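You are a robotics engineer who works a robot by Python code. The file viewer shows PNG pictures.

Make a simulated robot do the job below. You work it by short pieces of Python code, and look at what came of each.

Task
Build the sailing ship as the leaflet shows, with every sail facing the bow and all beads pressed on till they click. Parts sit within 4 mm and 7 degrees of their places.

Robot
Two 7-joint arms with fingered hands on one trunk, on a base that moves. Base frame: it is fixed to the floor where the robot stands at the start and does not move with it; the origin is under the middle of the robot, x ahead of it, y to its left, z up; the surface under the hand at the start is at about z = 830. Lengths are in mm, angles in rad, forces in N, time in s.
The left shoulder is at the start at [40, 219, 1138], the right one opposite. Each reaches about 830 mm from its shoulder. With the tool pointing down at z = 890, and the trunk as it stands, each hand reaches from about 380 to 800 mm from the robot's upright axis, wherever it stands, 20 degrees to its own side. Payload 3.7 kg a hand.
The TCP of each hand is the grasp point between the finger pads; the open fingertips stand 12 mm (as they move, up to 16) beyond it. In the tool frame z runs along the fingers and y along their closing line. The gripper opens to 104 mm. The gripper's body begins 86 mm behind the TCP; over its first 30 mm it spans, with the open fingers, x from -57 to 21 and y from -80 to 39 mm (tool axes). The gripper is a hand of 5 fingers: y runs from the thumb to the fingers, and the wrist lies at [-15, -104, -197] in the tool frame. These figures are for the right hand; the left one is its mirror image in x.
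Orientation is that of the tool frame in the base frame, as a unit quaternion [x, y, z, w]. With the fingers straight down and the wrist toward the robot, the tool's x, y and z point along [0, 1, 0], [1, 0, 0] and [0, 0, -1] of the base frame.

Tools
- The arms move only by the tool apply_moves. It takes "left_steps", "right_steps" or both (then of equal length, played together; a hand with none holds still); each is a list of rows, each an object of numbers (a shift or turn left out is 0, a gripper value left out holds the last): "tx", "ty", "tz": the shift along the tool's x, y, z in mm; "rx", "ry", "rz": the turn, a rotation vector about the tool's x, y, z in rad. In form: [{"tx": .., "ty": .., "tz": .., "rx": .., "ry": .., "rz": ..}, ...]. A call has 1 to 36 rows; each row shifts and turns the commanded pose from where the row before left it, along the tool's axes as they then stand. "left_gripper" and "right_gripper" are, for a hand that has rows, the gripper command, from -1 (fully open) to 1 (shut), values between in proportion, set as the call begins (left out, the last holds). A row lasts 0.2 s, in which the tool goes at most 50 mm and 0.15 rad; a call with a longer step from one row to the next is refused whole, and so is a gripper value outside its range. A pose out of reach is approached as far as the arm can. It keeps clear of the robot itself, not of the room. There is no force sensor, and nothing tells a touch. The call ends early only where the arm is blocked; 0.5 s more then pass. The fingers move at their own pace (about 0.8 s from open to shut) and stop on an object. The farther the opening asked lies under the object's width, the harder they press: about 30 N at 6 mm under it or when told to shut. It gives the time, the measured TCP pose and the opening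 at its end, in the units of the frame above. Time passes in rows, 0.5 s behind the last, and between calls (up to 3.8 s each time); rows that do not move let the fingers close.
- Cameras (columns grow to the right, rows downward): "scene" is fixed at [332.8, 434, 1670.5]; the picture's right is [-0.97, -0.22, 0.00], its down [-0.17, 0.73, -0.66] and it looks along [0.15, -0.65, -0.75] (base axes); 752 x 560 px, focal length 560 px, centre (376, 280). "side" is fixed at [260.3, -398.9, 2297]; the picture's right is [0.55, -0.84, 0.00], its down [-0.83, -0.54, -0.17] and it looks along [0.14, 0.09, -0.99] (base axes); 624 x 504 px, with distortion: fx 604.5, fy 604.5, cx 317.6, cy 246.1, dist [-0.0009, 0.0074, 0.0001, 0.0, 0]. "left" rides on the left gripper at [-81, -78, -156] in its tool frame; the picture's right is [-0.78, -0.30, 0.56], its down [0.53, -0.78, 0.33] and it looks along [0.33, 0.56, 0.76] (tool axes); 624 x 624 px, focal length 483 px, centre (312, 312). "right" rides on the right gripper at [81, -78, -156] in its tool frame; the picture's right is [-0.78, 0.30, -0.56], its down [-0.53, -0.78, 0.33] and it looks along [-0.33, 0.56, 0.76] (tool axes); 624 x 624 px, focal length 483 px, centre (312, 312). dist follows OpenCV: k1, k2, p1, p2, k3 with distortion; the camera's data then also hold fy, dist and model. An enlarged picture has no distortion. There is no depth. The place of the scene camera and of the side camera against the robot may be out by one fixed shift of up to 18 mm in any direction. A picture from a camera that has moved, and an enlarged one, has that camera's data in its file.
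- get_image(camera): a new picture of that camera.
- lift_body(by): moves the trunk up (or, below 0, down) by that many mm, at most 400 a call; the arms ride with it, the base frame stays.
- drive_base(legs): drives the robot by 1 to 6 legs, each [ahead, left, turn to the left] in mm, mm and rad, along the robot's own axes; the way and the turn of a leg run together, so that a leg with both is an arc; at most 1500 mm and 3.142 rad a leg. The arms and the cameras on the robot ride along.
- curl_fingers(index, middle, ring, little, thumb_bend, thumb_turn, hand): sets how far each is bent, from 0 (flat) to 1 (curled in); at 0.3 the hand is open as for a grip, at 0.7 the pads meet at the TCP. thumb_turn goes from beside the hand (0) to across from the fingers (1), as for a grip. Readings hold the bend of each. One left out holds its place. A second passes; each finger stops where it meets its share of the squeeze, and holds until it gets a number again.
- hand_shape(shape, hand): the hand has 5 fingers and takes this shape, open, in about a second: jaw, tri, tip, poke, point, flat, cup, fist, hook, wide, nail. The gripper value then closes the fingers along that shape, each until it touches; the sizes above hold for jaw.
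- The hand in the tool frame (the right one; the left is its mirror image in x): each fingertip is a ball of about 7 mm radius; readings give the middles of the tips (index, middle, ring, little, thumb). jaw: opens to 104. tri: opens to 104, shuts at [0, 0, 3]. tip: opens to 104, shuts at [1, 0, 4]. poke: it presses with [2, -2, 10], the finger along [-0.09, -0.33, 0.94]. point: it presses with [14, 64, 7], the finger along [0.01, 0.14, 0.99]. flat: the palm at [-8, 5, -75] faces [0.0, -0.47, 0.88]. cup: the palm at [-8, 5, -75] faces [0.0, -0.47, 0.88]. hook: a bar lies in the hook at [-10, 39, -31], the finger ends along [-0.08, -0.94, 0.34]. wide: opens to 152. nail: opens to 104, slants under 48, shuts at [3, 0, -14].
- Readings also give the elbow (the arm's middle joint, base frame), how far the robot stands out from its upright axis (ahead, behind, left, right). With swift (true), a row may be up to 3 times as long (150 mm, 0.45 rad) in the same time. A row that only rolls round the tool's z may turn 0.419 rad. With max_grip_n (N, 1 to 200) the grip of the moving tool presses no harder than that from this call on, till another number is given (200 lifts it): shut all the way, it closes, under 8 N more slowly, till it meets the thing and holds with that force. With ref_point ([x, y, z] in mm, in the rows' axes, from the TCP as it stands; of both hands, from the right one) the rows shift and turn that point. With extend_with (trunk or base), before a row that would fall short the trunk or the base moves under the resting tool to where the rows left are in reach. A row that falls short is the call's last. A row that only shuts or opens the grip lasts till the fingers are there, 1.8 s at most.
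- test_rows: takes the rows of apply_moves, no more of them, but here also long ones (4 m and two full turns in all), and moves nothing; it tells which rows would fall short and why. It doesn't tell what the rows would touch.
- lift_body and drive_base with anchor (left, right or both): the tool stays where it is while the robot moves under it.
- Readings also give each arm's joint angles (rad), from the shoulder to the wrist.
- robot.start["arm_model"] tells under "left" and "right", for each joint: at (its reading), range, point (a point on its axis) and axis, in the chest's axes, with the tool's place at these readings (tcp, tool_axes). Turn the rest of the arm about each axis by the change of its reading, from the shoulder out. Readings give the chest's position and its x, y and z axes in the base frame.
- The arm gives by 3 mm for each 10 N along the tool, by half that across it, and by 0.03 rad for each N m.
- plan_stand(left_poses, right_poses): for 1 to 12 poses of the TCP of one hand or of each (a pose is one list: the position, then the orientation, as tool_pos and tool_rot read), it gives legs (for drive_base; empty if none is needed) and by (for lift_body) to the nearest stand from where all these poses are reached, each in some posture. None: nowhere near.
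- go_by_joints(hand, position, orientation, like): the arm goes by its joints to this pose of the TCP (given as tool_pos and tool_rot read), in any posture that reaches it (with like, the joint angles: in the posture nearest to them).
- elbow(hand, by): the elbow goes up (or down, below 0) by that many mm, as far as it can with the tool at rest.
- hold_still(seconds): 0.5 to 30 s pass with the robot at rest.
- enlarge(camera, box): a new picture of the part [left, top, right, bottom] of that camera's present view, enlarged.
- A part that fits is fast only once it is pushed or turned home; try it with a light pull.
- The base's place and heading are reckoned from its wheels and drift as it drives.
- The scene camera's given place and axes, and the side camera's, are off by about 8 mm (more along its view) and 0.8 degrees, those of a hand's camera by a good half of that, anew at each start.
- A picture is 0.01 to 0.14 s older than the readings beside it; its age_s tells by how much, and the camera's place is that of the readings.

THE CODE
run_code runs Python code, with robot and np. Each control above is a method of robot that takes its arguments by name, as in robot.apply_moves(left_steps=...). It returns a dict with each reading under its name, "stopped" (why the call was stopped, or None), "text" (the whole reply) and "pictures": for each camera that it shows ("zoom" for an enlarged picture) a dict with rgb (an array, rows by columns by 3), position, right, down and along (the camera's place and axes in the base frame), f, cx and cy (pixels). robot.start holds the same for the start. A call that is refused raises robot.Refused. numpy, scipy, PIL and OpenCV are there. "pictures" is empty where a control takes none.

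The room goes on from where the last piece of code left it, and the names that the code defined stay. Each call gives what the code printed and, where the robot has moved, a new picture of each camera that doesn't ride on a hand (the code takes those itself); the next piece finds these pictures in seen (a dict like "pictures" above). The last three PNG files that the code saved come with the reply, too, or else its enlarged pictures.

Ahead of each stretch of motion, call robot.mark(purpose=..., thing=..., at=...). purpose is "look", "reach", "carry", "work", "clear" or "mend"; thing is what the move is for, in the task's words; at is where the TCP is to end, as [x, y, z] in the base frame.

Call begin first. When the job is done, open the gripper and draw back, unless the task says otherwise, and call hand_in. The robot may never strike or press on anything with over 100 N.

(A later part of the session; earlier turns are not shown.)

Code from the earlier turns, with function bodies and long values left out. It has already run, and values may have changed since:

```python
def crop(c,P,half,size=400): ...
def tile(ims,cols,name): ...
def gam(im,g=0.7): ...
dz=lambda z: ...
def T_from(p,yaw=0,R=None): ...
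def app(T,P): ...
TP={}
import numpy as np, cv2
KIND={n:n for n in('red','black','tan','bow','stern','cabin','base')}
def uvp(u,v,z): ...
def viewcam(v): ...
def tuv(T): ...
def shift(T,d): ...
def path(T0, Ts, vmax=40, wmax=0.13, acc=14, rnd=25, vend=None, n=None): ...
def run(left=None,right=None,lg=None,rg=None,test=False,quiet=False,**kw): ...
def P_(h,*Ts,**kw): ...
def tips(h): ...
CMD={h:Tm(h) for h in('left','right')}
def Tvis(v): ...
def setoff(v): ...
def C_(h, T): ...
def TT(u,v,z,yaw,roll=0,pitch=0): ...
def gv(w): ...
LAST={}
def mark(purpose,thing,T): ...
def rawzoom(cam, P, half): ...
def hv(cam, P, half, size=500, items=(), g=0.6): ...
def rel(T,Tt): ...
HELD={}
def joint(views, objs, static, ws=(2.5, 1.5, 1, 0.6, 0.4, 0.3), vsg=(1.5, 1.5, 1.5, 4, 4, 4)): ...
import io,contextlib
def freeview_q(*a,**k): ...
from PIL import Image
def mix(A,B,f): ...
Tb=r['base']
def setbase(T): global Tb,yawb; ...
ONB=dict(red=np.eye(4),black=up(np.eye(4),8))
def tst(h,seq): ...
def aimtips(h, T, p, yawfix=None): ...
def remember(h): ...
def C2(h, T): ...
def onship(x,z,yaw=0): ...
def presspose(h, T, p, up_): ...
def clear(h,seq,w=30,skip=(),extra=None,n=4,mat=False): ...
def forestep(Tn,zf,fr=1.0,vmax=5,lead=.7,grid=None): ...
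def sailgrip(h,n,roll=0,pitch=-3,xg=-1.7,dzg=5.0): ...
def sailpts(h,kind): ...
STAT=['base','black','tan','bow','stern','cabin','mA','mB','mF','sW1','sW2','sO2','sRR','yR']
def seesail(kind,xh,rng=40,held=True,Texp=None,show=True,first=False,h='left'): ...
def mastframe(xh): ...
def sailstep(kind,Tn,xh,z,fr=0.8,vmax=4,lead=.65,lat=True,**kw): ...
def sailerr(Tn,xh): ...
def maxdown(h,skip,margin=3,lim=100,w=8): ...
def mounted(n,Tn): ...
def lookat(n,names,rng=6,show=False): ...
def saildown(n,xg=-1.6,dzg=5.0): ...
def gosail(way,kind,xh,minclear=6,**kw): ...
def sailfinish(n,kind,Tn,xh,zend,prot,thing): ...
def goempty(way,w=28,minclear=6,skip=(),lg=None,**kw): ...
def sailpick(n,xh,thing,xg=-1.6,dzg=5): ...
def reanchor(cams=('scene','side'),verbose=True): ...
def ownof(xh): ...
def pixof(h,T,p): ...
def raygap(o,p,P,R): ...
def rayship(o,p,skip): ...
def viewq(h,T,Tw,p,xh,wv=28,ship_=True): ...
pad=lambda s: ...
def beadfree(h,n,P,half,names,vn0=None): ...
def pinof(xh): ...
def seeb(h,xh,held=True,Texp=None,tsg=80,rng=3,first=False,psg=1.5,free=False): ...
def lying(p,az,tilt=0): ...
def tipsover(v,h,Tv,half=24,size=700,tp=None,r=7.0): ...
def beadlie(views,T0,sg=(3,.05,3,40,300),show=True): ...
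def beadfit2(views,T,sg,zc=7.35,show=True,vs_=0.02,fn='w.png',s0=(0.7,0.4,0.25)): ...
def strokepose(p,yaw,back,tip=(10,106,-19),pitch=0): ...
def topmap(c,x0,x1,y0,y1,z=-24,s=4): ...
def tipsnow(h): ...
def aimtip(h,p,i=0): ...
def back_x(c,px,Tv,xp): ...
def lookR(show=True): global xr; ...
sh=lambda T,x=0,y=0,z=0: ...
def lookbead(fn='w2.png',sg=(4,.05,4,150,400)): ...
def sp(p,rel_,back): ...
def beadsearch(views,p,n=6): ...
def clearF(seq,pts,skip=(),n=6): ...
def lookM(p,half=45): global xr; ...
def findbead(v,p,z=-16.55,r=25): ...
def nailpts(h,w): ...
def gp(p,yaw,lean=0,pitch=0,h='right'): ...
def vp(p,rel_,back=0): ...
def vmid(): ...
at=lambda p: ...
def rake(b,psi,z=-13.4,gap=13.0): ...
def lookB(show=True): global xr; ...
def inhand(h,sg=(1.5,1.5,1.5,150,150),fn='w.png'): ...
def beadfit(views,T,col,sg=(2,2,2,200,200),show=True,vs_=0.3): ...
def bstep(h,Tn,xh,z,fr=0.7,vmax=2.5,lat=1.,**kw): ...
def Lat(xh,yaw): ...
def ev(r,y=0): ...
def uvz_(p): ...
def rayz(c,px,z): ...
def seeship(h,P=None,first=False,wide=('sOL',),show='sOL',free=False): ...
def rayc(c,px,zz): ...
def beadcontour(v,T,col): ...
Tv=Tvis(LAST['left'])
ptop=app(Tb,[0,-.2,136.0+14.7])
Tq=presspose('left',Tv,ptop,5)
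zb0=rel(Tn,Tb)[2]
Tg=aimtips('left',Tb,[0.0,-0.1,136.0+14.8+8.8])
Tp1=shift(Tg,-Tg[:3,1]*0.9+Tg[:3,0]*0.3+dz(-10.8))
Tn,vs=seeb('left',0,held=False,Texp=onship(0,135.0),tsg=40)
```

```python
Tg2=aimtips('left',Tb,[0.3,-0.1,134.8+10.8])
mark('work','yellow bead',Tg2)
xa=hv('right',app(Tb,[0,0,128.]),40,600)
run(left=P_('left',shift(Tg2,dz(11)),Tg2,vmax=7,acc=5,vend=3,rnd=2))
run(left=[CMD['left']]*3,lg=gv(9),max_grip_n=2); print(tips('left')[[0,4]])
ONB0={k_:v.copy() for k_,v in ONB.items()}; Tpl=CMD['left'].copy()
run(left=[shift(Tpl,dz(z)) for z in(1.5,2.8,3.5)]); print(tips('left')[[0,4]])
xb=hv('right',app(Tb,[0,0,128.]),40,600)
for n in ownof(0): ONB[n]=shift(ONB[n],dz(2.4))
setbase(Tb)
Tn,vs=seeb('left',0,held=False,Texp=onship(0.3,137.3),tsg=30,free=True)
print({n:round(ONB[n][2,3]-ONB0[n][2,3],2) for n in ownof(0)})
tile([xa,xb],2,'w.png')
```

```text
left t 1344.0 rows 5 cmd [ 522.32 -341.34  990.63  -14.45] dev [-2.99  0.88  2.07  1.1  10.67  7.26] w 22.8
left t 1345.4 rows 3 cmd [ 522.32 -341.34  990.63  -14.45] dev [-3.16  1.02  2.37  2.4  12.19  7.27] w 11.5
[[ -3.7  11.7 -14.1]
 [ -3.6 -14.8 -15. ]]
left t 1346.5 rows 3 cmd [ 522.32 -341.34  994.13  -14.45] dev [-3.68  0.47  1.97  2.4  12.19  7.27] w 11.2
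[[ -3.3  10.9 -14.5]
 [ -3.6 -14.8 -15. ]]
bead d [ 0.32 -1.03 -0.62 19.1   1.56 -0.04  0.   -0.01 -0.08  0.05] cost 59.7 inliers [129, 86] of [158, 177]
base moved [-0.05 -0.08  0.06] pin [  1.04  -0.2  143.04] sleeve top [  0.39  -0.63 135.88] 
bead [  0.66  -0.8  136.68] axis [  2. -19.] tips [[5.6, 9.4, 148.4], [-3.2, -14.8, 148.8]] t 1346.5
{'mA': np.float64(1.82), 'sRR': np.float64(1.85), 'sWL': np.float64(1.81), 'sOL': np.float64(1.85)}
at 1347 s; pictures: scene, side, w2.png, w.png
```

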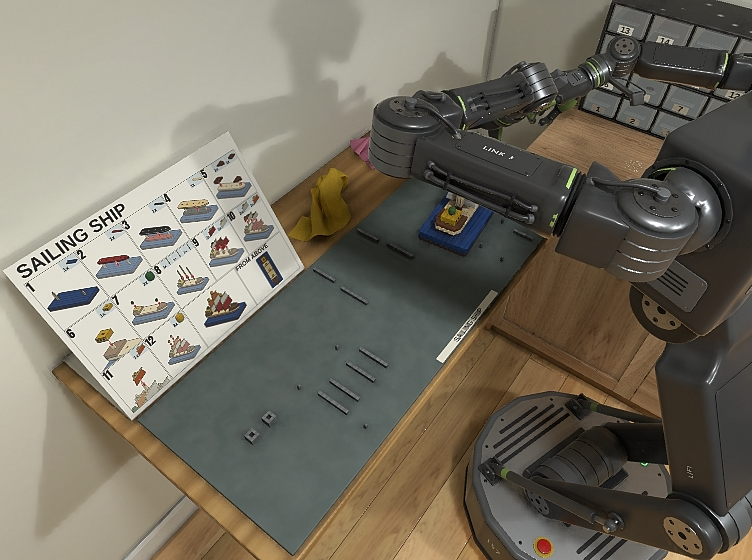

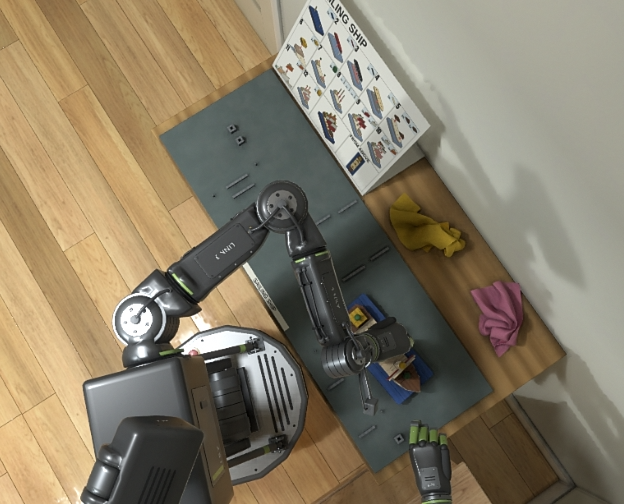

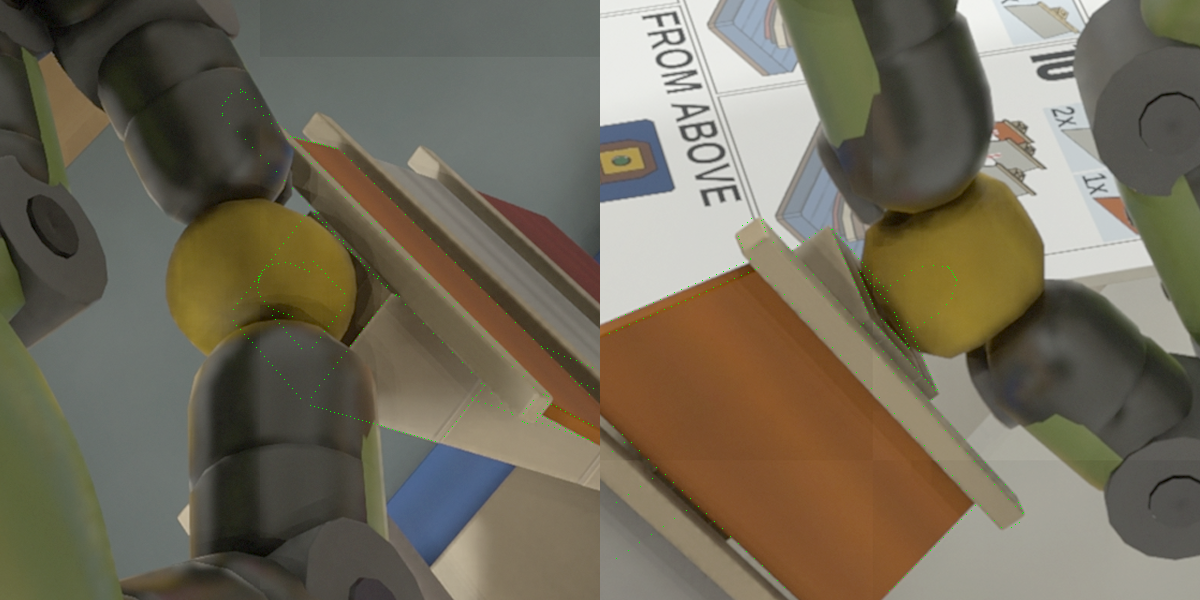

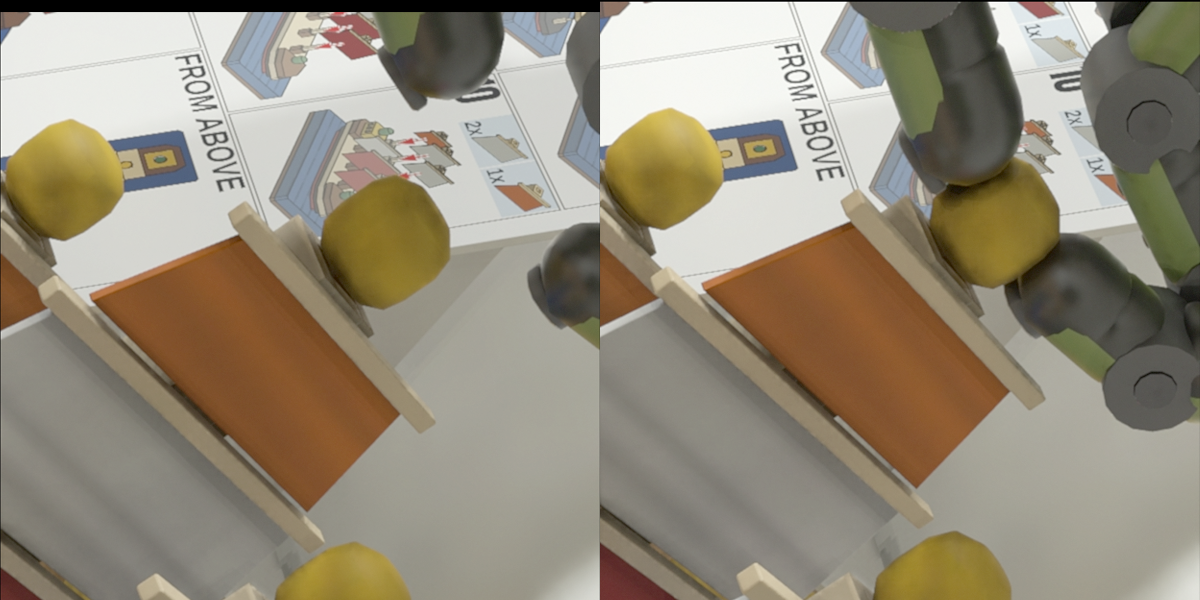

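```python
run(left=[shift(Tpl,dz(z)) for z in(2,0.3,-1.0)])
mark('clear','yellow bead',shift(Tpl,dz(25)))
run(left=[CMD['left']],lg=gv(24),max_grip_n=20); print(tips('left')[[0,4]])
for n in ownof(0): ONB[n]=shift(ONB[n],dz(ONB0[n][2,3]-ONB[n][2,3]))
setbase(Tb)
Tn,vs=seeb('left',0,held=False,Texp=onship(0.3,134.8),tsg=30,free=True); remember('left')
ONB['yL']=T_from([0.3,-.2,134.7],0); setbase(Tb)
def report():
    for n in ONB:
        T=ONB[n]; print(n,T[:3,3].round(1),'yaw',round(float(np.degrees(np.arctan2(T[1,0],T[0,0]))),1),'tilt',round(float(np.degrees(np.arccos(min(1,abs(T[2,2]))))),1))
report()
```

```text
left t 1347.4 rows 3 cmd [ 522.32 -341.34  989.63  -14.45] dev [-3.36  0.72  3.37  1.1  10.67  7.26] w 11.0
left t 1348.5 rows 1 cmd [ 522.32 -341.34  989.63  -14.45] dev [-3.48  0.01  1.67  2.4  12.19  7.27] w 25.7
[[ -2.3  19.5 -14. ]
 [ -3.2 -20.2 -14.9]]
bead d [ 0.27  0.01  0.02 -0.29 -0.86 -0.02 -0.03 -0.02 -0.08  0.07] cost 30.5 inliers [180, 122] of [180, 178]
base moved [ 0.11  0.21 -0.7 ] pin [  0.77  -0.12 141.17] sleeve top [  0.35  -0.09 134.02] 
bead [  0.47  -0.21 134.82] axis [-1.  0.] tips [[7.3, 17.1, 143.9], [-5.9, -20.4, 144.7]] t 1348.5
red [0. 0. 0.] yaw 0.0 tilt 0.0
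black [0. 0. 8.] yaw 0.0 tilt 0.0
tan [ 0.1 -0.2 16. ] yaw -0.0 tilt 0.0
bow [82.  0. 24.] yaw 0.0 tilt 0.0
stern [-90.   0.  24.] yaw 0.0 tilt 0.0
cabin [-90.   0.  32.] yaw 0.0 tilt 0.0
gM [-90.    0.   46.4] yaw 0.0 tilt 0.0
gL [82.   0.  32.4] yaw 0.0 tilt 0.0
mA [ 0.3 -0.  24.1] yaw 91.9 tilt 0.2
mB [-49.7   0.   24.1] yaw 89.4 tilt 0.7
mF [50.3  0.1 24.1] yaw 88.6 tilt 0.6
sRL [50.3  0.1 38. ] yaw 2.4 tilt 0.0
sW2 [-49.5  -0.1  37.9] yaw -0.8 tilt 0.3
sRR [ 0.2  0.1 38. ] yaw 0.8 tilt 0.1
sW1 [50.2  0.1 78. ] yaw 2.8 tilt 0.1
sO2 [-49.7  -0.4  70. ] yaw -1.5 tilt 0.5
sWL [ 0.3  0.1 77.9] yaw 1.0 tilt 0.2
sOL [  0.4  -0.1 110. ] yaw 0.5 tilt 0.2
yR [ 50.1   0.  110.5] yaw 0.0 tilt 0.0
yM [-49.5  -0.3  94.6] yaw 0.0 tilt 0.0
yL [  0.3  -0.2 134.7] yaw 0.0 tilt 0.0
at 1349 s; pictures: scene, side, w.png, w2.png
```

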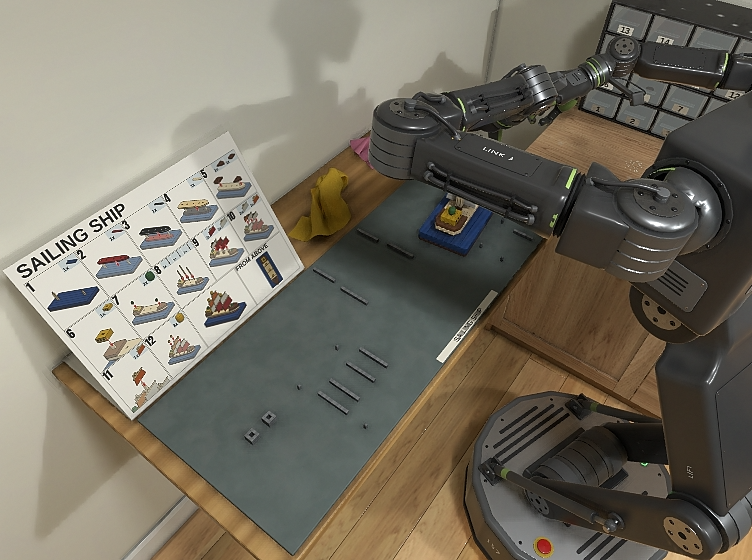

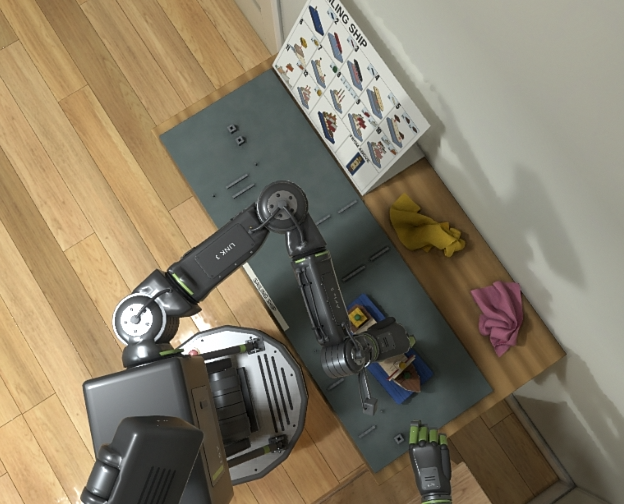

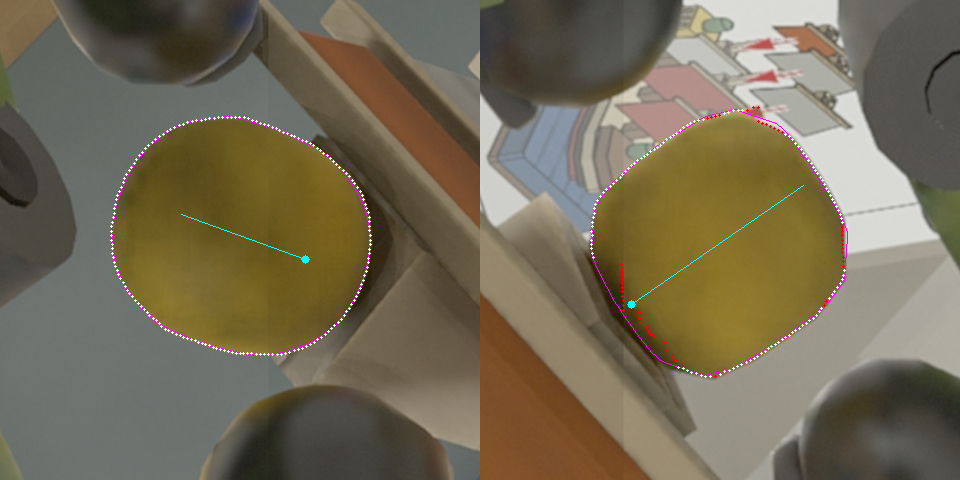

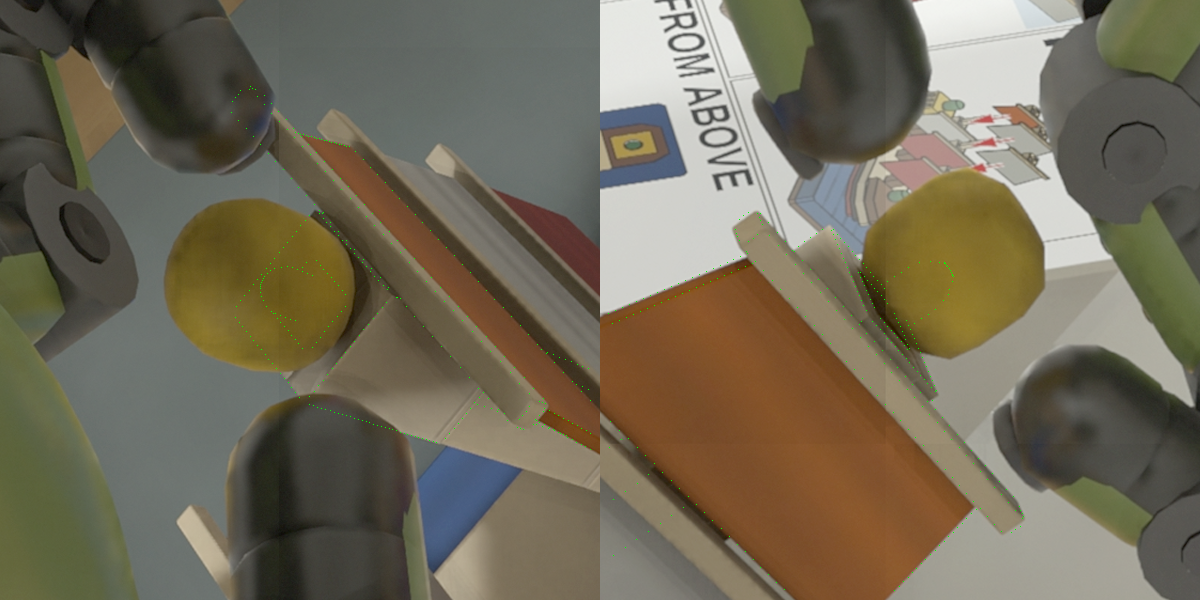

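```python
TvL=Tvis(LAST['left']); END=TT(590,-150,1045,-62,-8,0)
k=dict(vmax=36,wmax=.13,acc=7,vend=7,rnd=14)
way1=[shift(TvL,dz(32)),mix(shift(TvL,dz(58)),END,0.25)]
sq1=path(TvL,way1,**k); clear('left',sq1,w=26); sq2=path(way1[-1],[END],**k); clear('left',sq2,w=104)
seq1=P_('left',*[C_('left',T) for T in way1],**k); seq2=path(seq1[-1],[C2('left',END)],**k); tst('left',seq1+seq2)
print([pixof('left',END,app(Tb,p))[0].round() for p in([-90,0,40.],[0,0,140.],[100,0,20.])])
```

```text
clear [((3.1, 0, 0), 'yL'), ((6.0, 0, 1), 'sOL'), ((8.7, 0, 1), 'mA'), ((29.7, 0, 1), 'sWL')]
clear [((74.4, 0, 1), 'yL'), ((76.7, 0, 1), 'sOL'), ((83.2, 0, 1), 'mA'), ((87.9, 0, 8), 'yM')]
17 every row is in reach
left 
[array([549., 301.]), array([510.,  80.]), array([509., 110.])]
at 1349 s; pictures: scene, side
```

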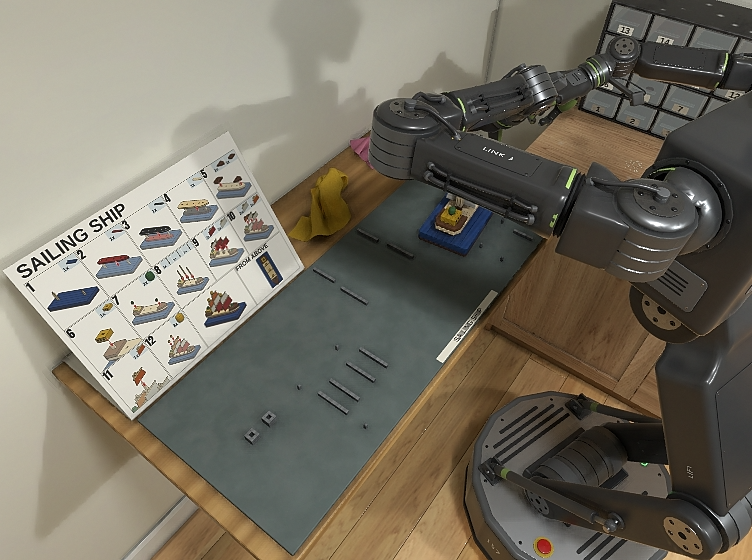

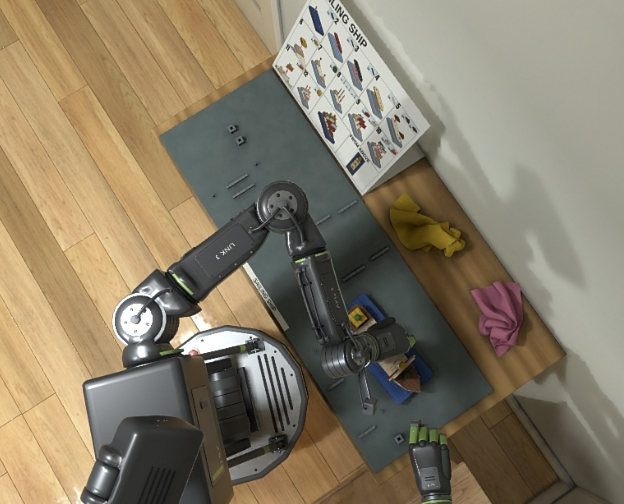

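```python
mark('clear','sailing ship',END)
run(left=seq1)
seq2=path(CMD['left'],[C2('left',END)],**k)
ER=shift(CMD['right'],np.array(uvp(-10,-45,0))*[1,1,0]+dz(30)); seqR=path(CMD['right'],[ER],n=len(seq2),**k); clear('right',seqR,w=104); tst('right',seqR)
run(left=seq2,right=seqR,lg=-1,rg=-1,max_grip_n=20)
vsF=[freeview_q('left',app(Tb,[0,0,60.]),170,6,STAT,rng=8),freeview_q('right',app(Tb,[0,0,70.]),170,6,STAT,rng=8)]
for v_ in vsF: LAST[v_['cam']]=v_; setoff(v_)
tile([dict(crop(viewcam(v_),app(Tb,[0,0,55.]),140,850))['rgb'] for v_ in vsF],2,'w.png')
vs=seeship('left',P=app(Tb,[0,0,60.]),wide=(),show=None,free=True); report()
```

```text
left t 1350.4 rows 7 cmd [ 540.1  -293.81 1046.59  -26.4 ] dev [-2.57  1.51  1.01 -3.07  8.25 13.07] w 25.7
clear [((80.9, 0, 0), 'sW1'), ((84.8, 0, 0), 'yR'), ((92.2, 0, 0), 'mF'), ((100.9, 0, 0), 'sRL')]
10 every row is in reach
right 
left t 1353.4 rows 10 cmd [ 592.48 -152.   1044.22  -62.41] dev [-4.62  0.77  2.08 -2.55 11.07  8.87] w 93.6
right t 1353.4 rows 10 cmd [ 471.09 -569.96 1008.94   75.39] dev [-0.7   0.49  1.86 -0.44 -0.12  4.79] w 92.5
base moved [-0.08 -0.09  2.06] {'mA': 91.9, 'mB': 89.3, 'mF': 88.7, 'sRL': 2.4, 'sW2': -0.9, 'sRR': 0.8, 'sW1': 2.9, 'sO2': -1.3, 'sWL': 1.0, 'sOL': 0.5} tips [[-127.9, 112.4, 182.7], [-237.9, 69.8, 182.1]]
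red [0. 0. 0.] yaw 0.0 tilt 0.0
black [0. 0. 8.] yaw 0.0 tilt 0.0
tan [ 0.1 -0.2 16. ] yaw -0.0 tilt 0.0
bow [82.  0. 24.] yaw 0.0 tilt 0.0
stern [-90.   0.  24.] yaw 0.0 tilt 0.0
cabin [-90.   0.  32.] yaw 0.0 tilt 0.0
gM [-90.    0.   46.4] yaw 0.0 tilt 0.0
gL [82.   0.  32.4] yaw 0.0 tilt 0.0
mA [ 0.3 -0.  24.1] yaw 91.9 tilt 0.2
mB [-49.7   0.1  24. ] yaw 89.3 tilt 0.7
mF [50.2  0.1 24.1] yaw 88.7 tilt 0.6
sRL [50.3  0.1 37.9] yaw 2.4 tilt 0.1
sW2 [-49.5  -0.1  38. ] yaw -0.9 tilt 0.1
sRR [ 0.1  0.1 38. ] yaw 0.8 tilt 0.1
sW1 [50.2  0.  78. ] yaw 2.9 tilt 0.1
sO2 [-49.9  -0.3  70. ] yaw -1.3 tilt 0.5
sWL [ 0.3  0.1 78. ] yaw 1.0 tilt 0.1
sOL [  0.4  -0.2 110. ] yaw 0.5 tilt 0.0
yR [ 50.1   0.  110.5] yaw 0.0 tilt 0.0
yM [-49.5  -0.3  94.6] yaw 0.0 tilt 0.0
yL [  0.3  -0.2 134.7] yaw 0.0 tilt 0.0
at 1416 s; pictures: scene, side, w.png
```

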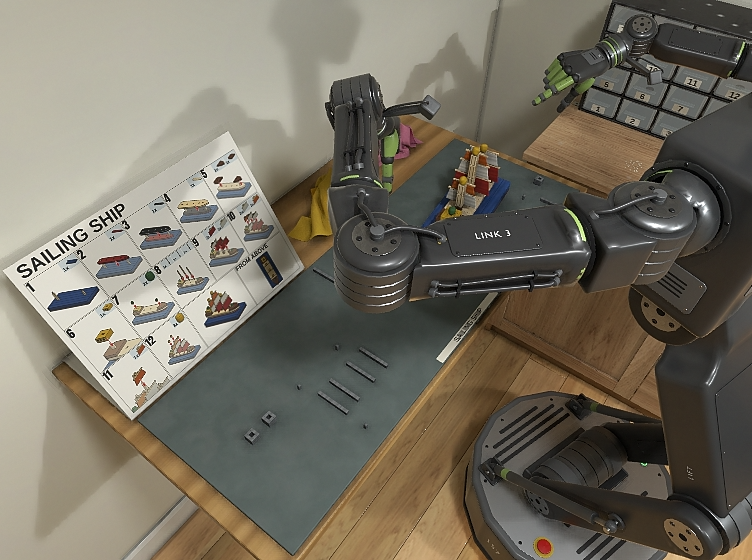

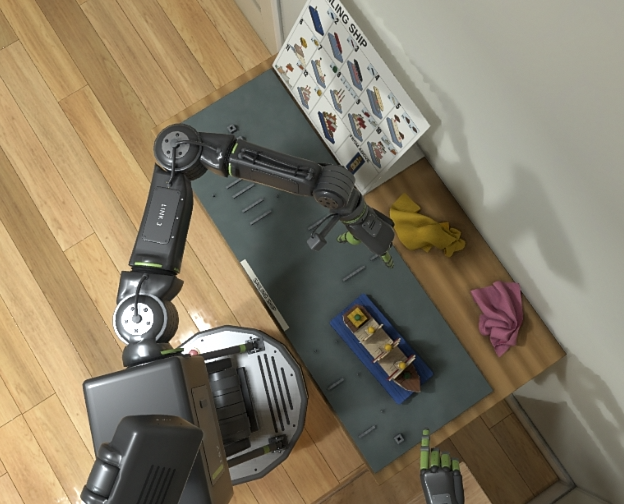

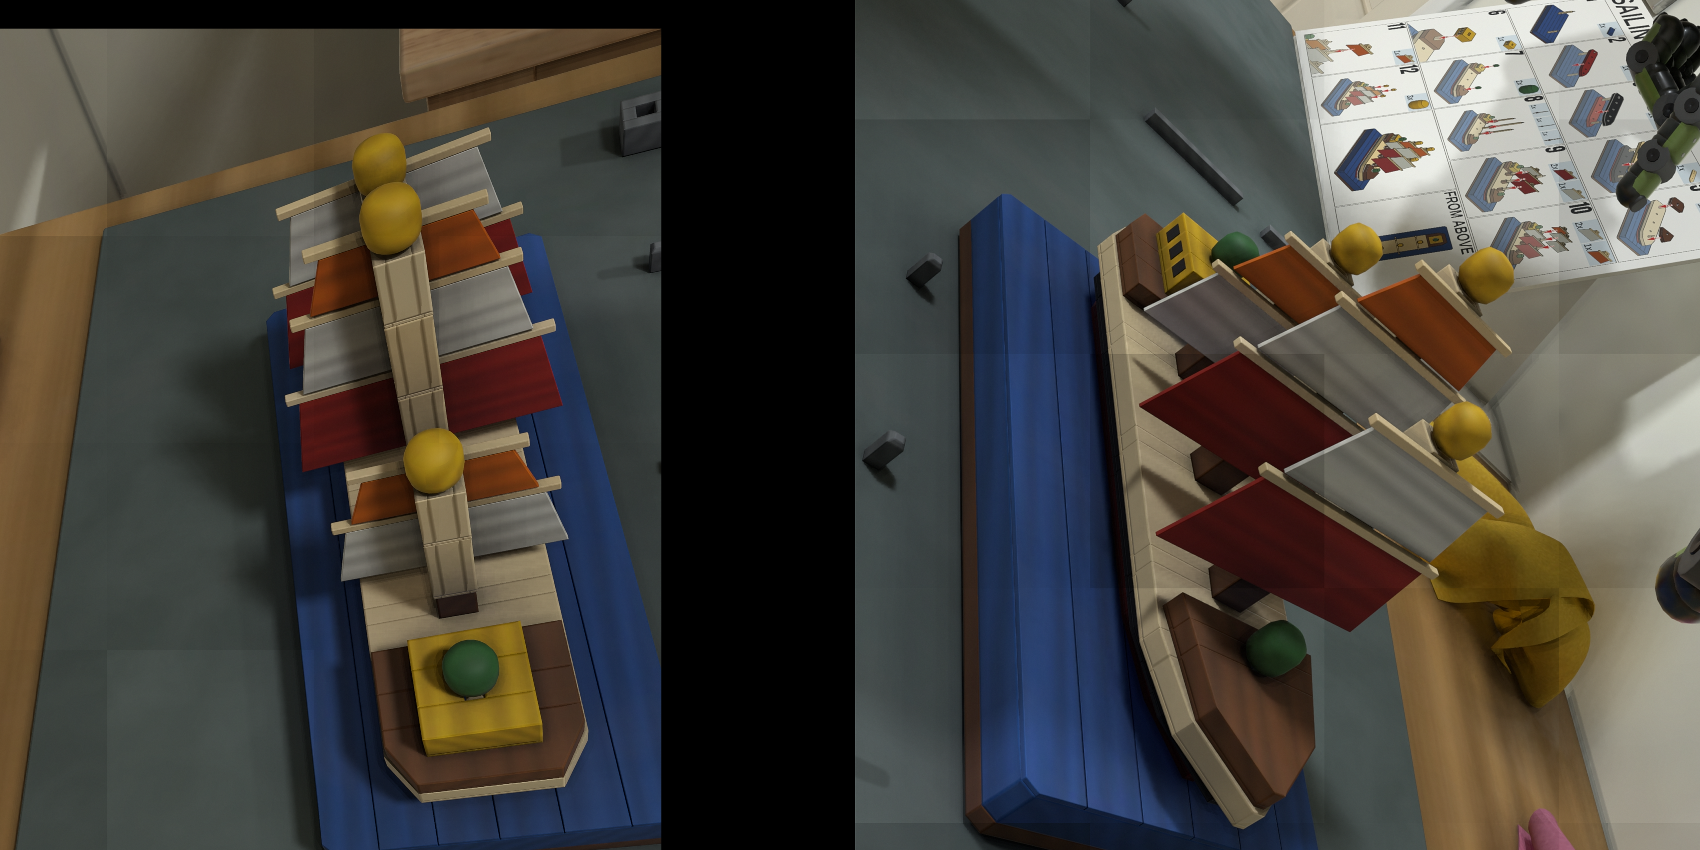

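```python
objs=dict(base=['base',Tb,(1,1,.05,.3,.3,8),None])
for n in STAT:
    if n in ONB: objs[n]=[KIND[n],ONB[n],(1.5,1.5,1.0,15,15,60),'base']
with contextlib.redirect_stdout(io.StringIO()): q=joint(vs,objs,[],ws=(3,2,1.2,.8,.5,.3))
for n in STAT:
    if n in ONB:
        T=np.linalg.inv(q['base'])@q[n]; print(n,T[:3,3].round(1),'yaw',round(float(np.degrees(np.arctan2(T[1,0],T[0,0]))),1),'tilt',round(float(np.degrees(np.arccos(min(1,abs(T[2,2]))))),1))
for n,col in(('yR','y'),('yL','y'),('yM','y'),('gM','g'),('gL','g')):
    try:
        with contextlib.redirect_stdout(io.StringIO()): T=beadfit(vs if n!='gL' else vs[1:],TP[n],col,sg=(.5,.5,1.5,30,30),show=False)
        print(n,rel(T,Tb)[:3].round(1))
    except Exception as e: print(n,e)
z1=robot.enlarge(camera='scene',box=[190,275,262,335])['pictures']['zoom']['rgb']
c=crop(viewcam(vs[1]),app(Tb,[0,0,55.]),140,850)
a=np.array(Image.fromarray(z1).resize((840,700)))
rz=rawzoom('right',app(Tb,[0,0,55.]),140); 
Image.fromarray(a).save('w2.png')
tile([np.array(Image.fromarray(gam(c['rgb'],.7)).rotate(55,expand=False))],1,'w.png')
```

```text
black [0.2 2.2 8.9] yaw -0.1 tilt 0.1
tan [-0.1  0.2 16.1] yaw -0.1 tilt 0.6
bow [81.9 -0.1 23.9] yaw 0.0 tilt 0.2
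stern [-90.    0.4  24. ] yaw -0.1 tilt 0.1
cabin [-90.3   0.3  32.2] yaw -0.1 tilt 0.3
mA [-0.3  0.6 23.7] yaw 91.7 tilt 0.3
mB [-49.7   0.1  24.1] yaw 89.2 tilt 0.9
mF [49.7  0.5 24.1] yaw 88.7 tilt 0.5
sRL [50.3  0.2 38. ] yaw 2.3 tilt 0.0
sW2 [-49.6   0.1  38. ] yaw -0.9 tilt 0.1
sRR [ 0.1  0.2 38. ] yaw 0.7 tilt 0.1
sW1 [50.2  0.1 78. ] yaw 2.8 tilt 0.2
sO2 [-50.1  -0.1  70.1] yaw -1.2 tilt 0.7
sWL [ 0.2  0.2 78. ] yaw 0.9 tilt 0.1
sOL [  0.2  -0.1 110. ] yaw 0.5 tilt 0.0
yR [ 50.    0.1 110.6]
yL [ -0.1   0.1 134.7]
yM [-50.1  -0.   94.7]
gM [-89.9  -0.1  46.5]
gL [82.   0.  32.3]
at 1419 s; pictures: w2.png, w.png
```

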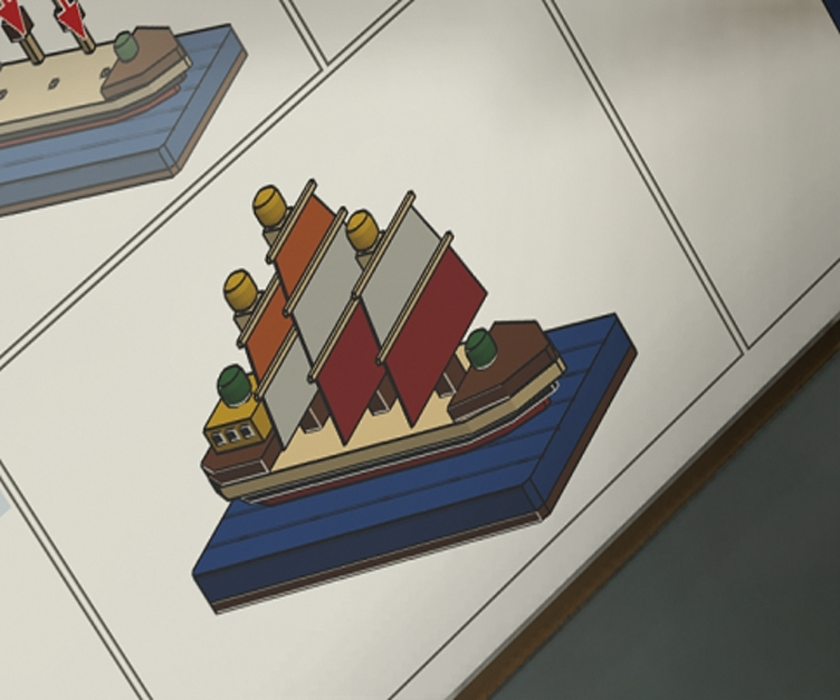

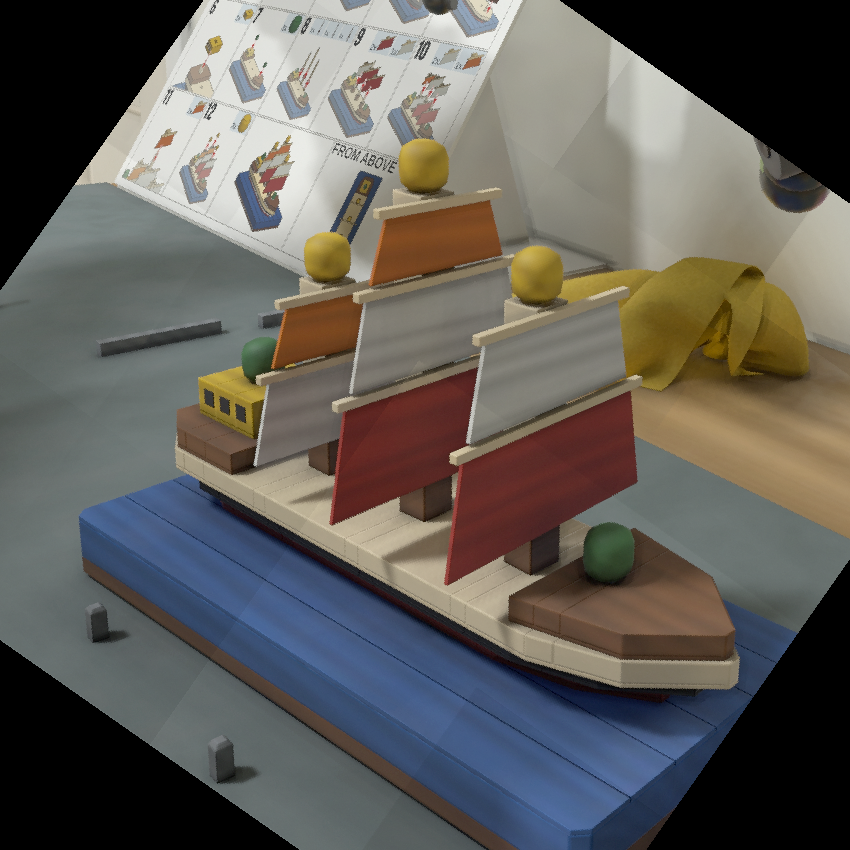

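Request:
hand_in()

```text
Handed in.
```

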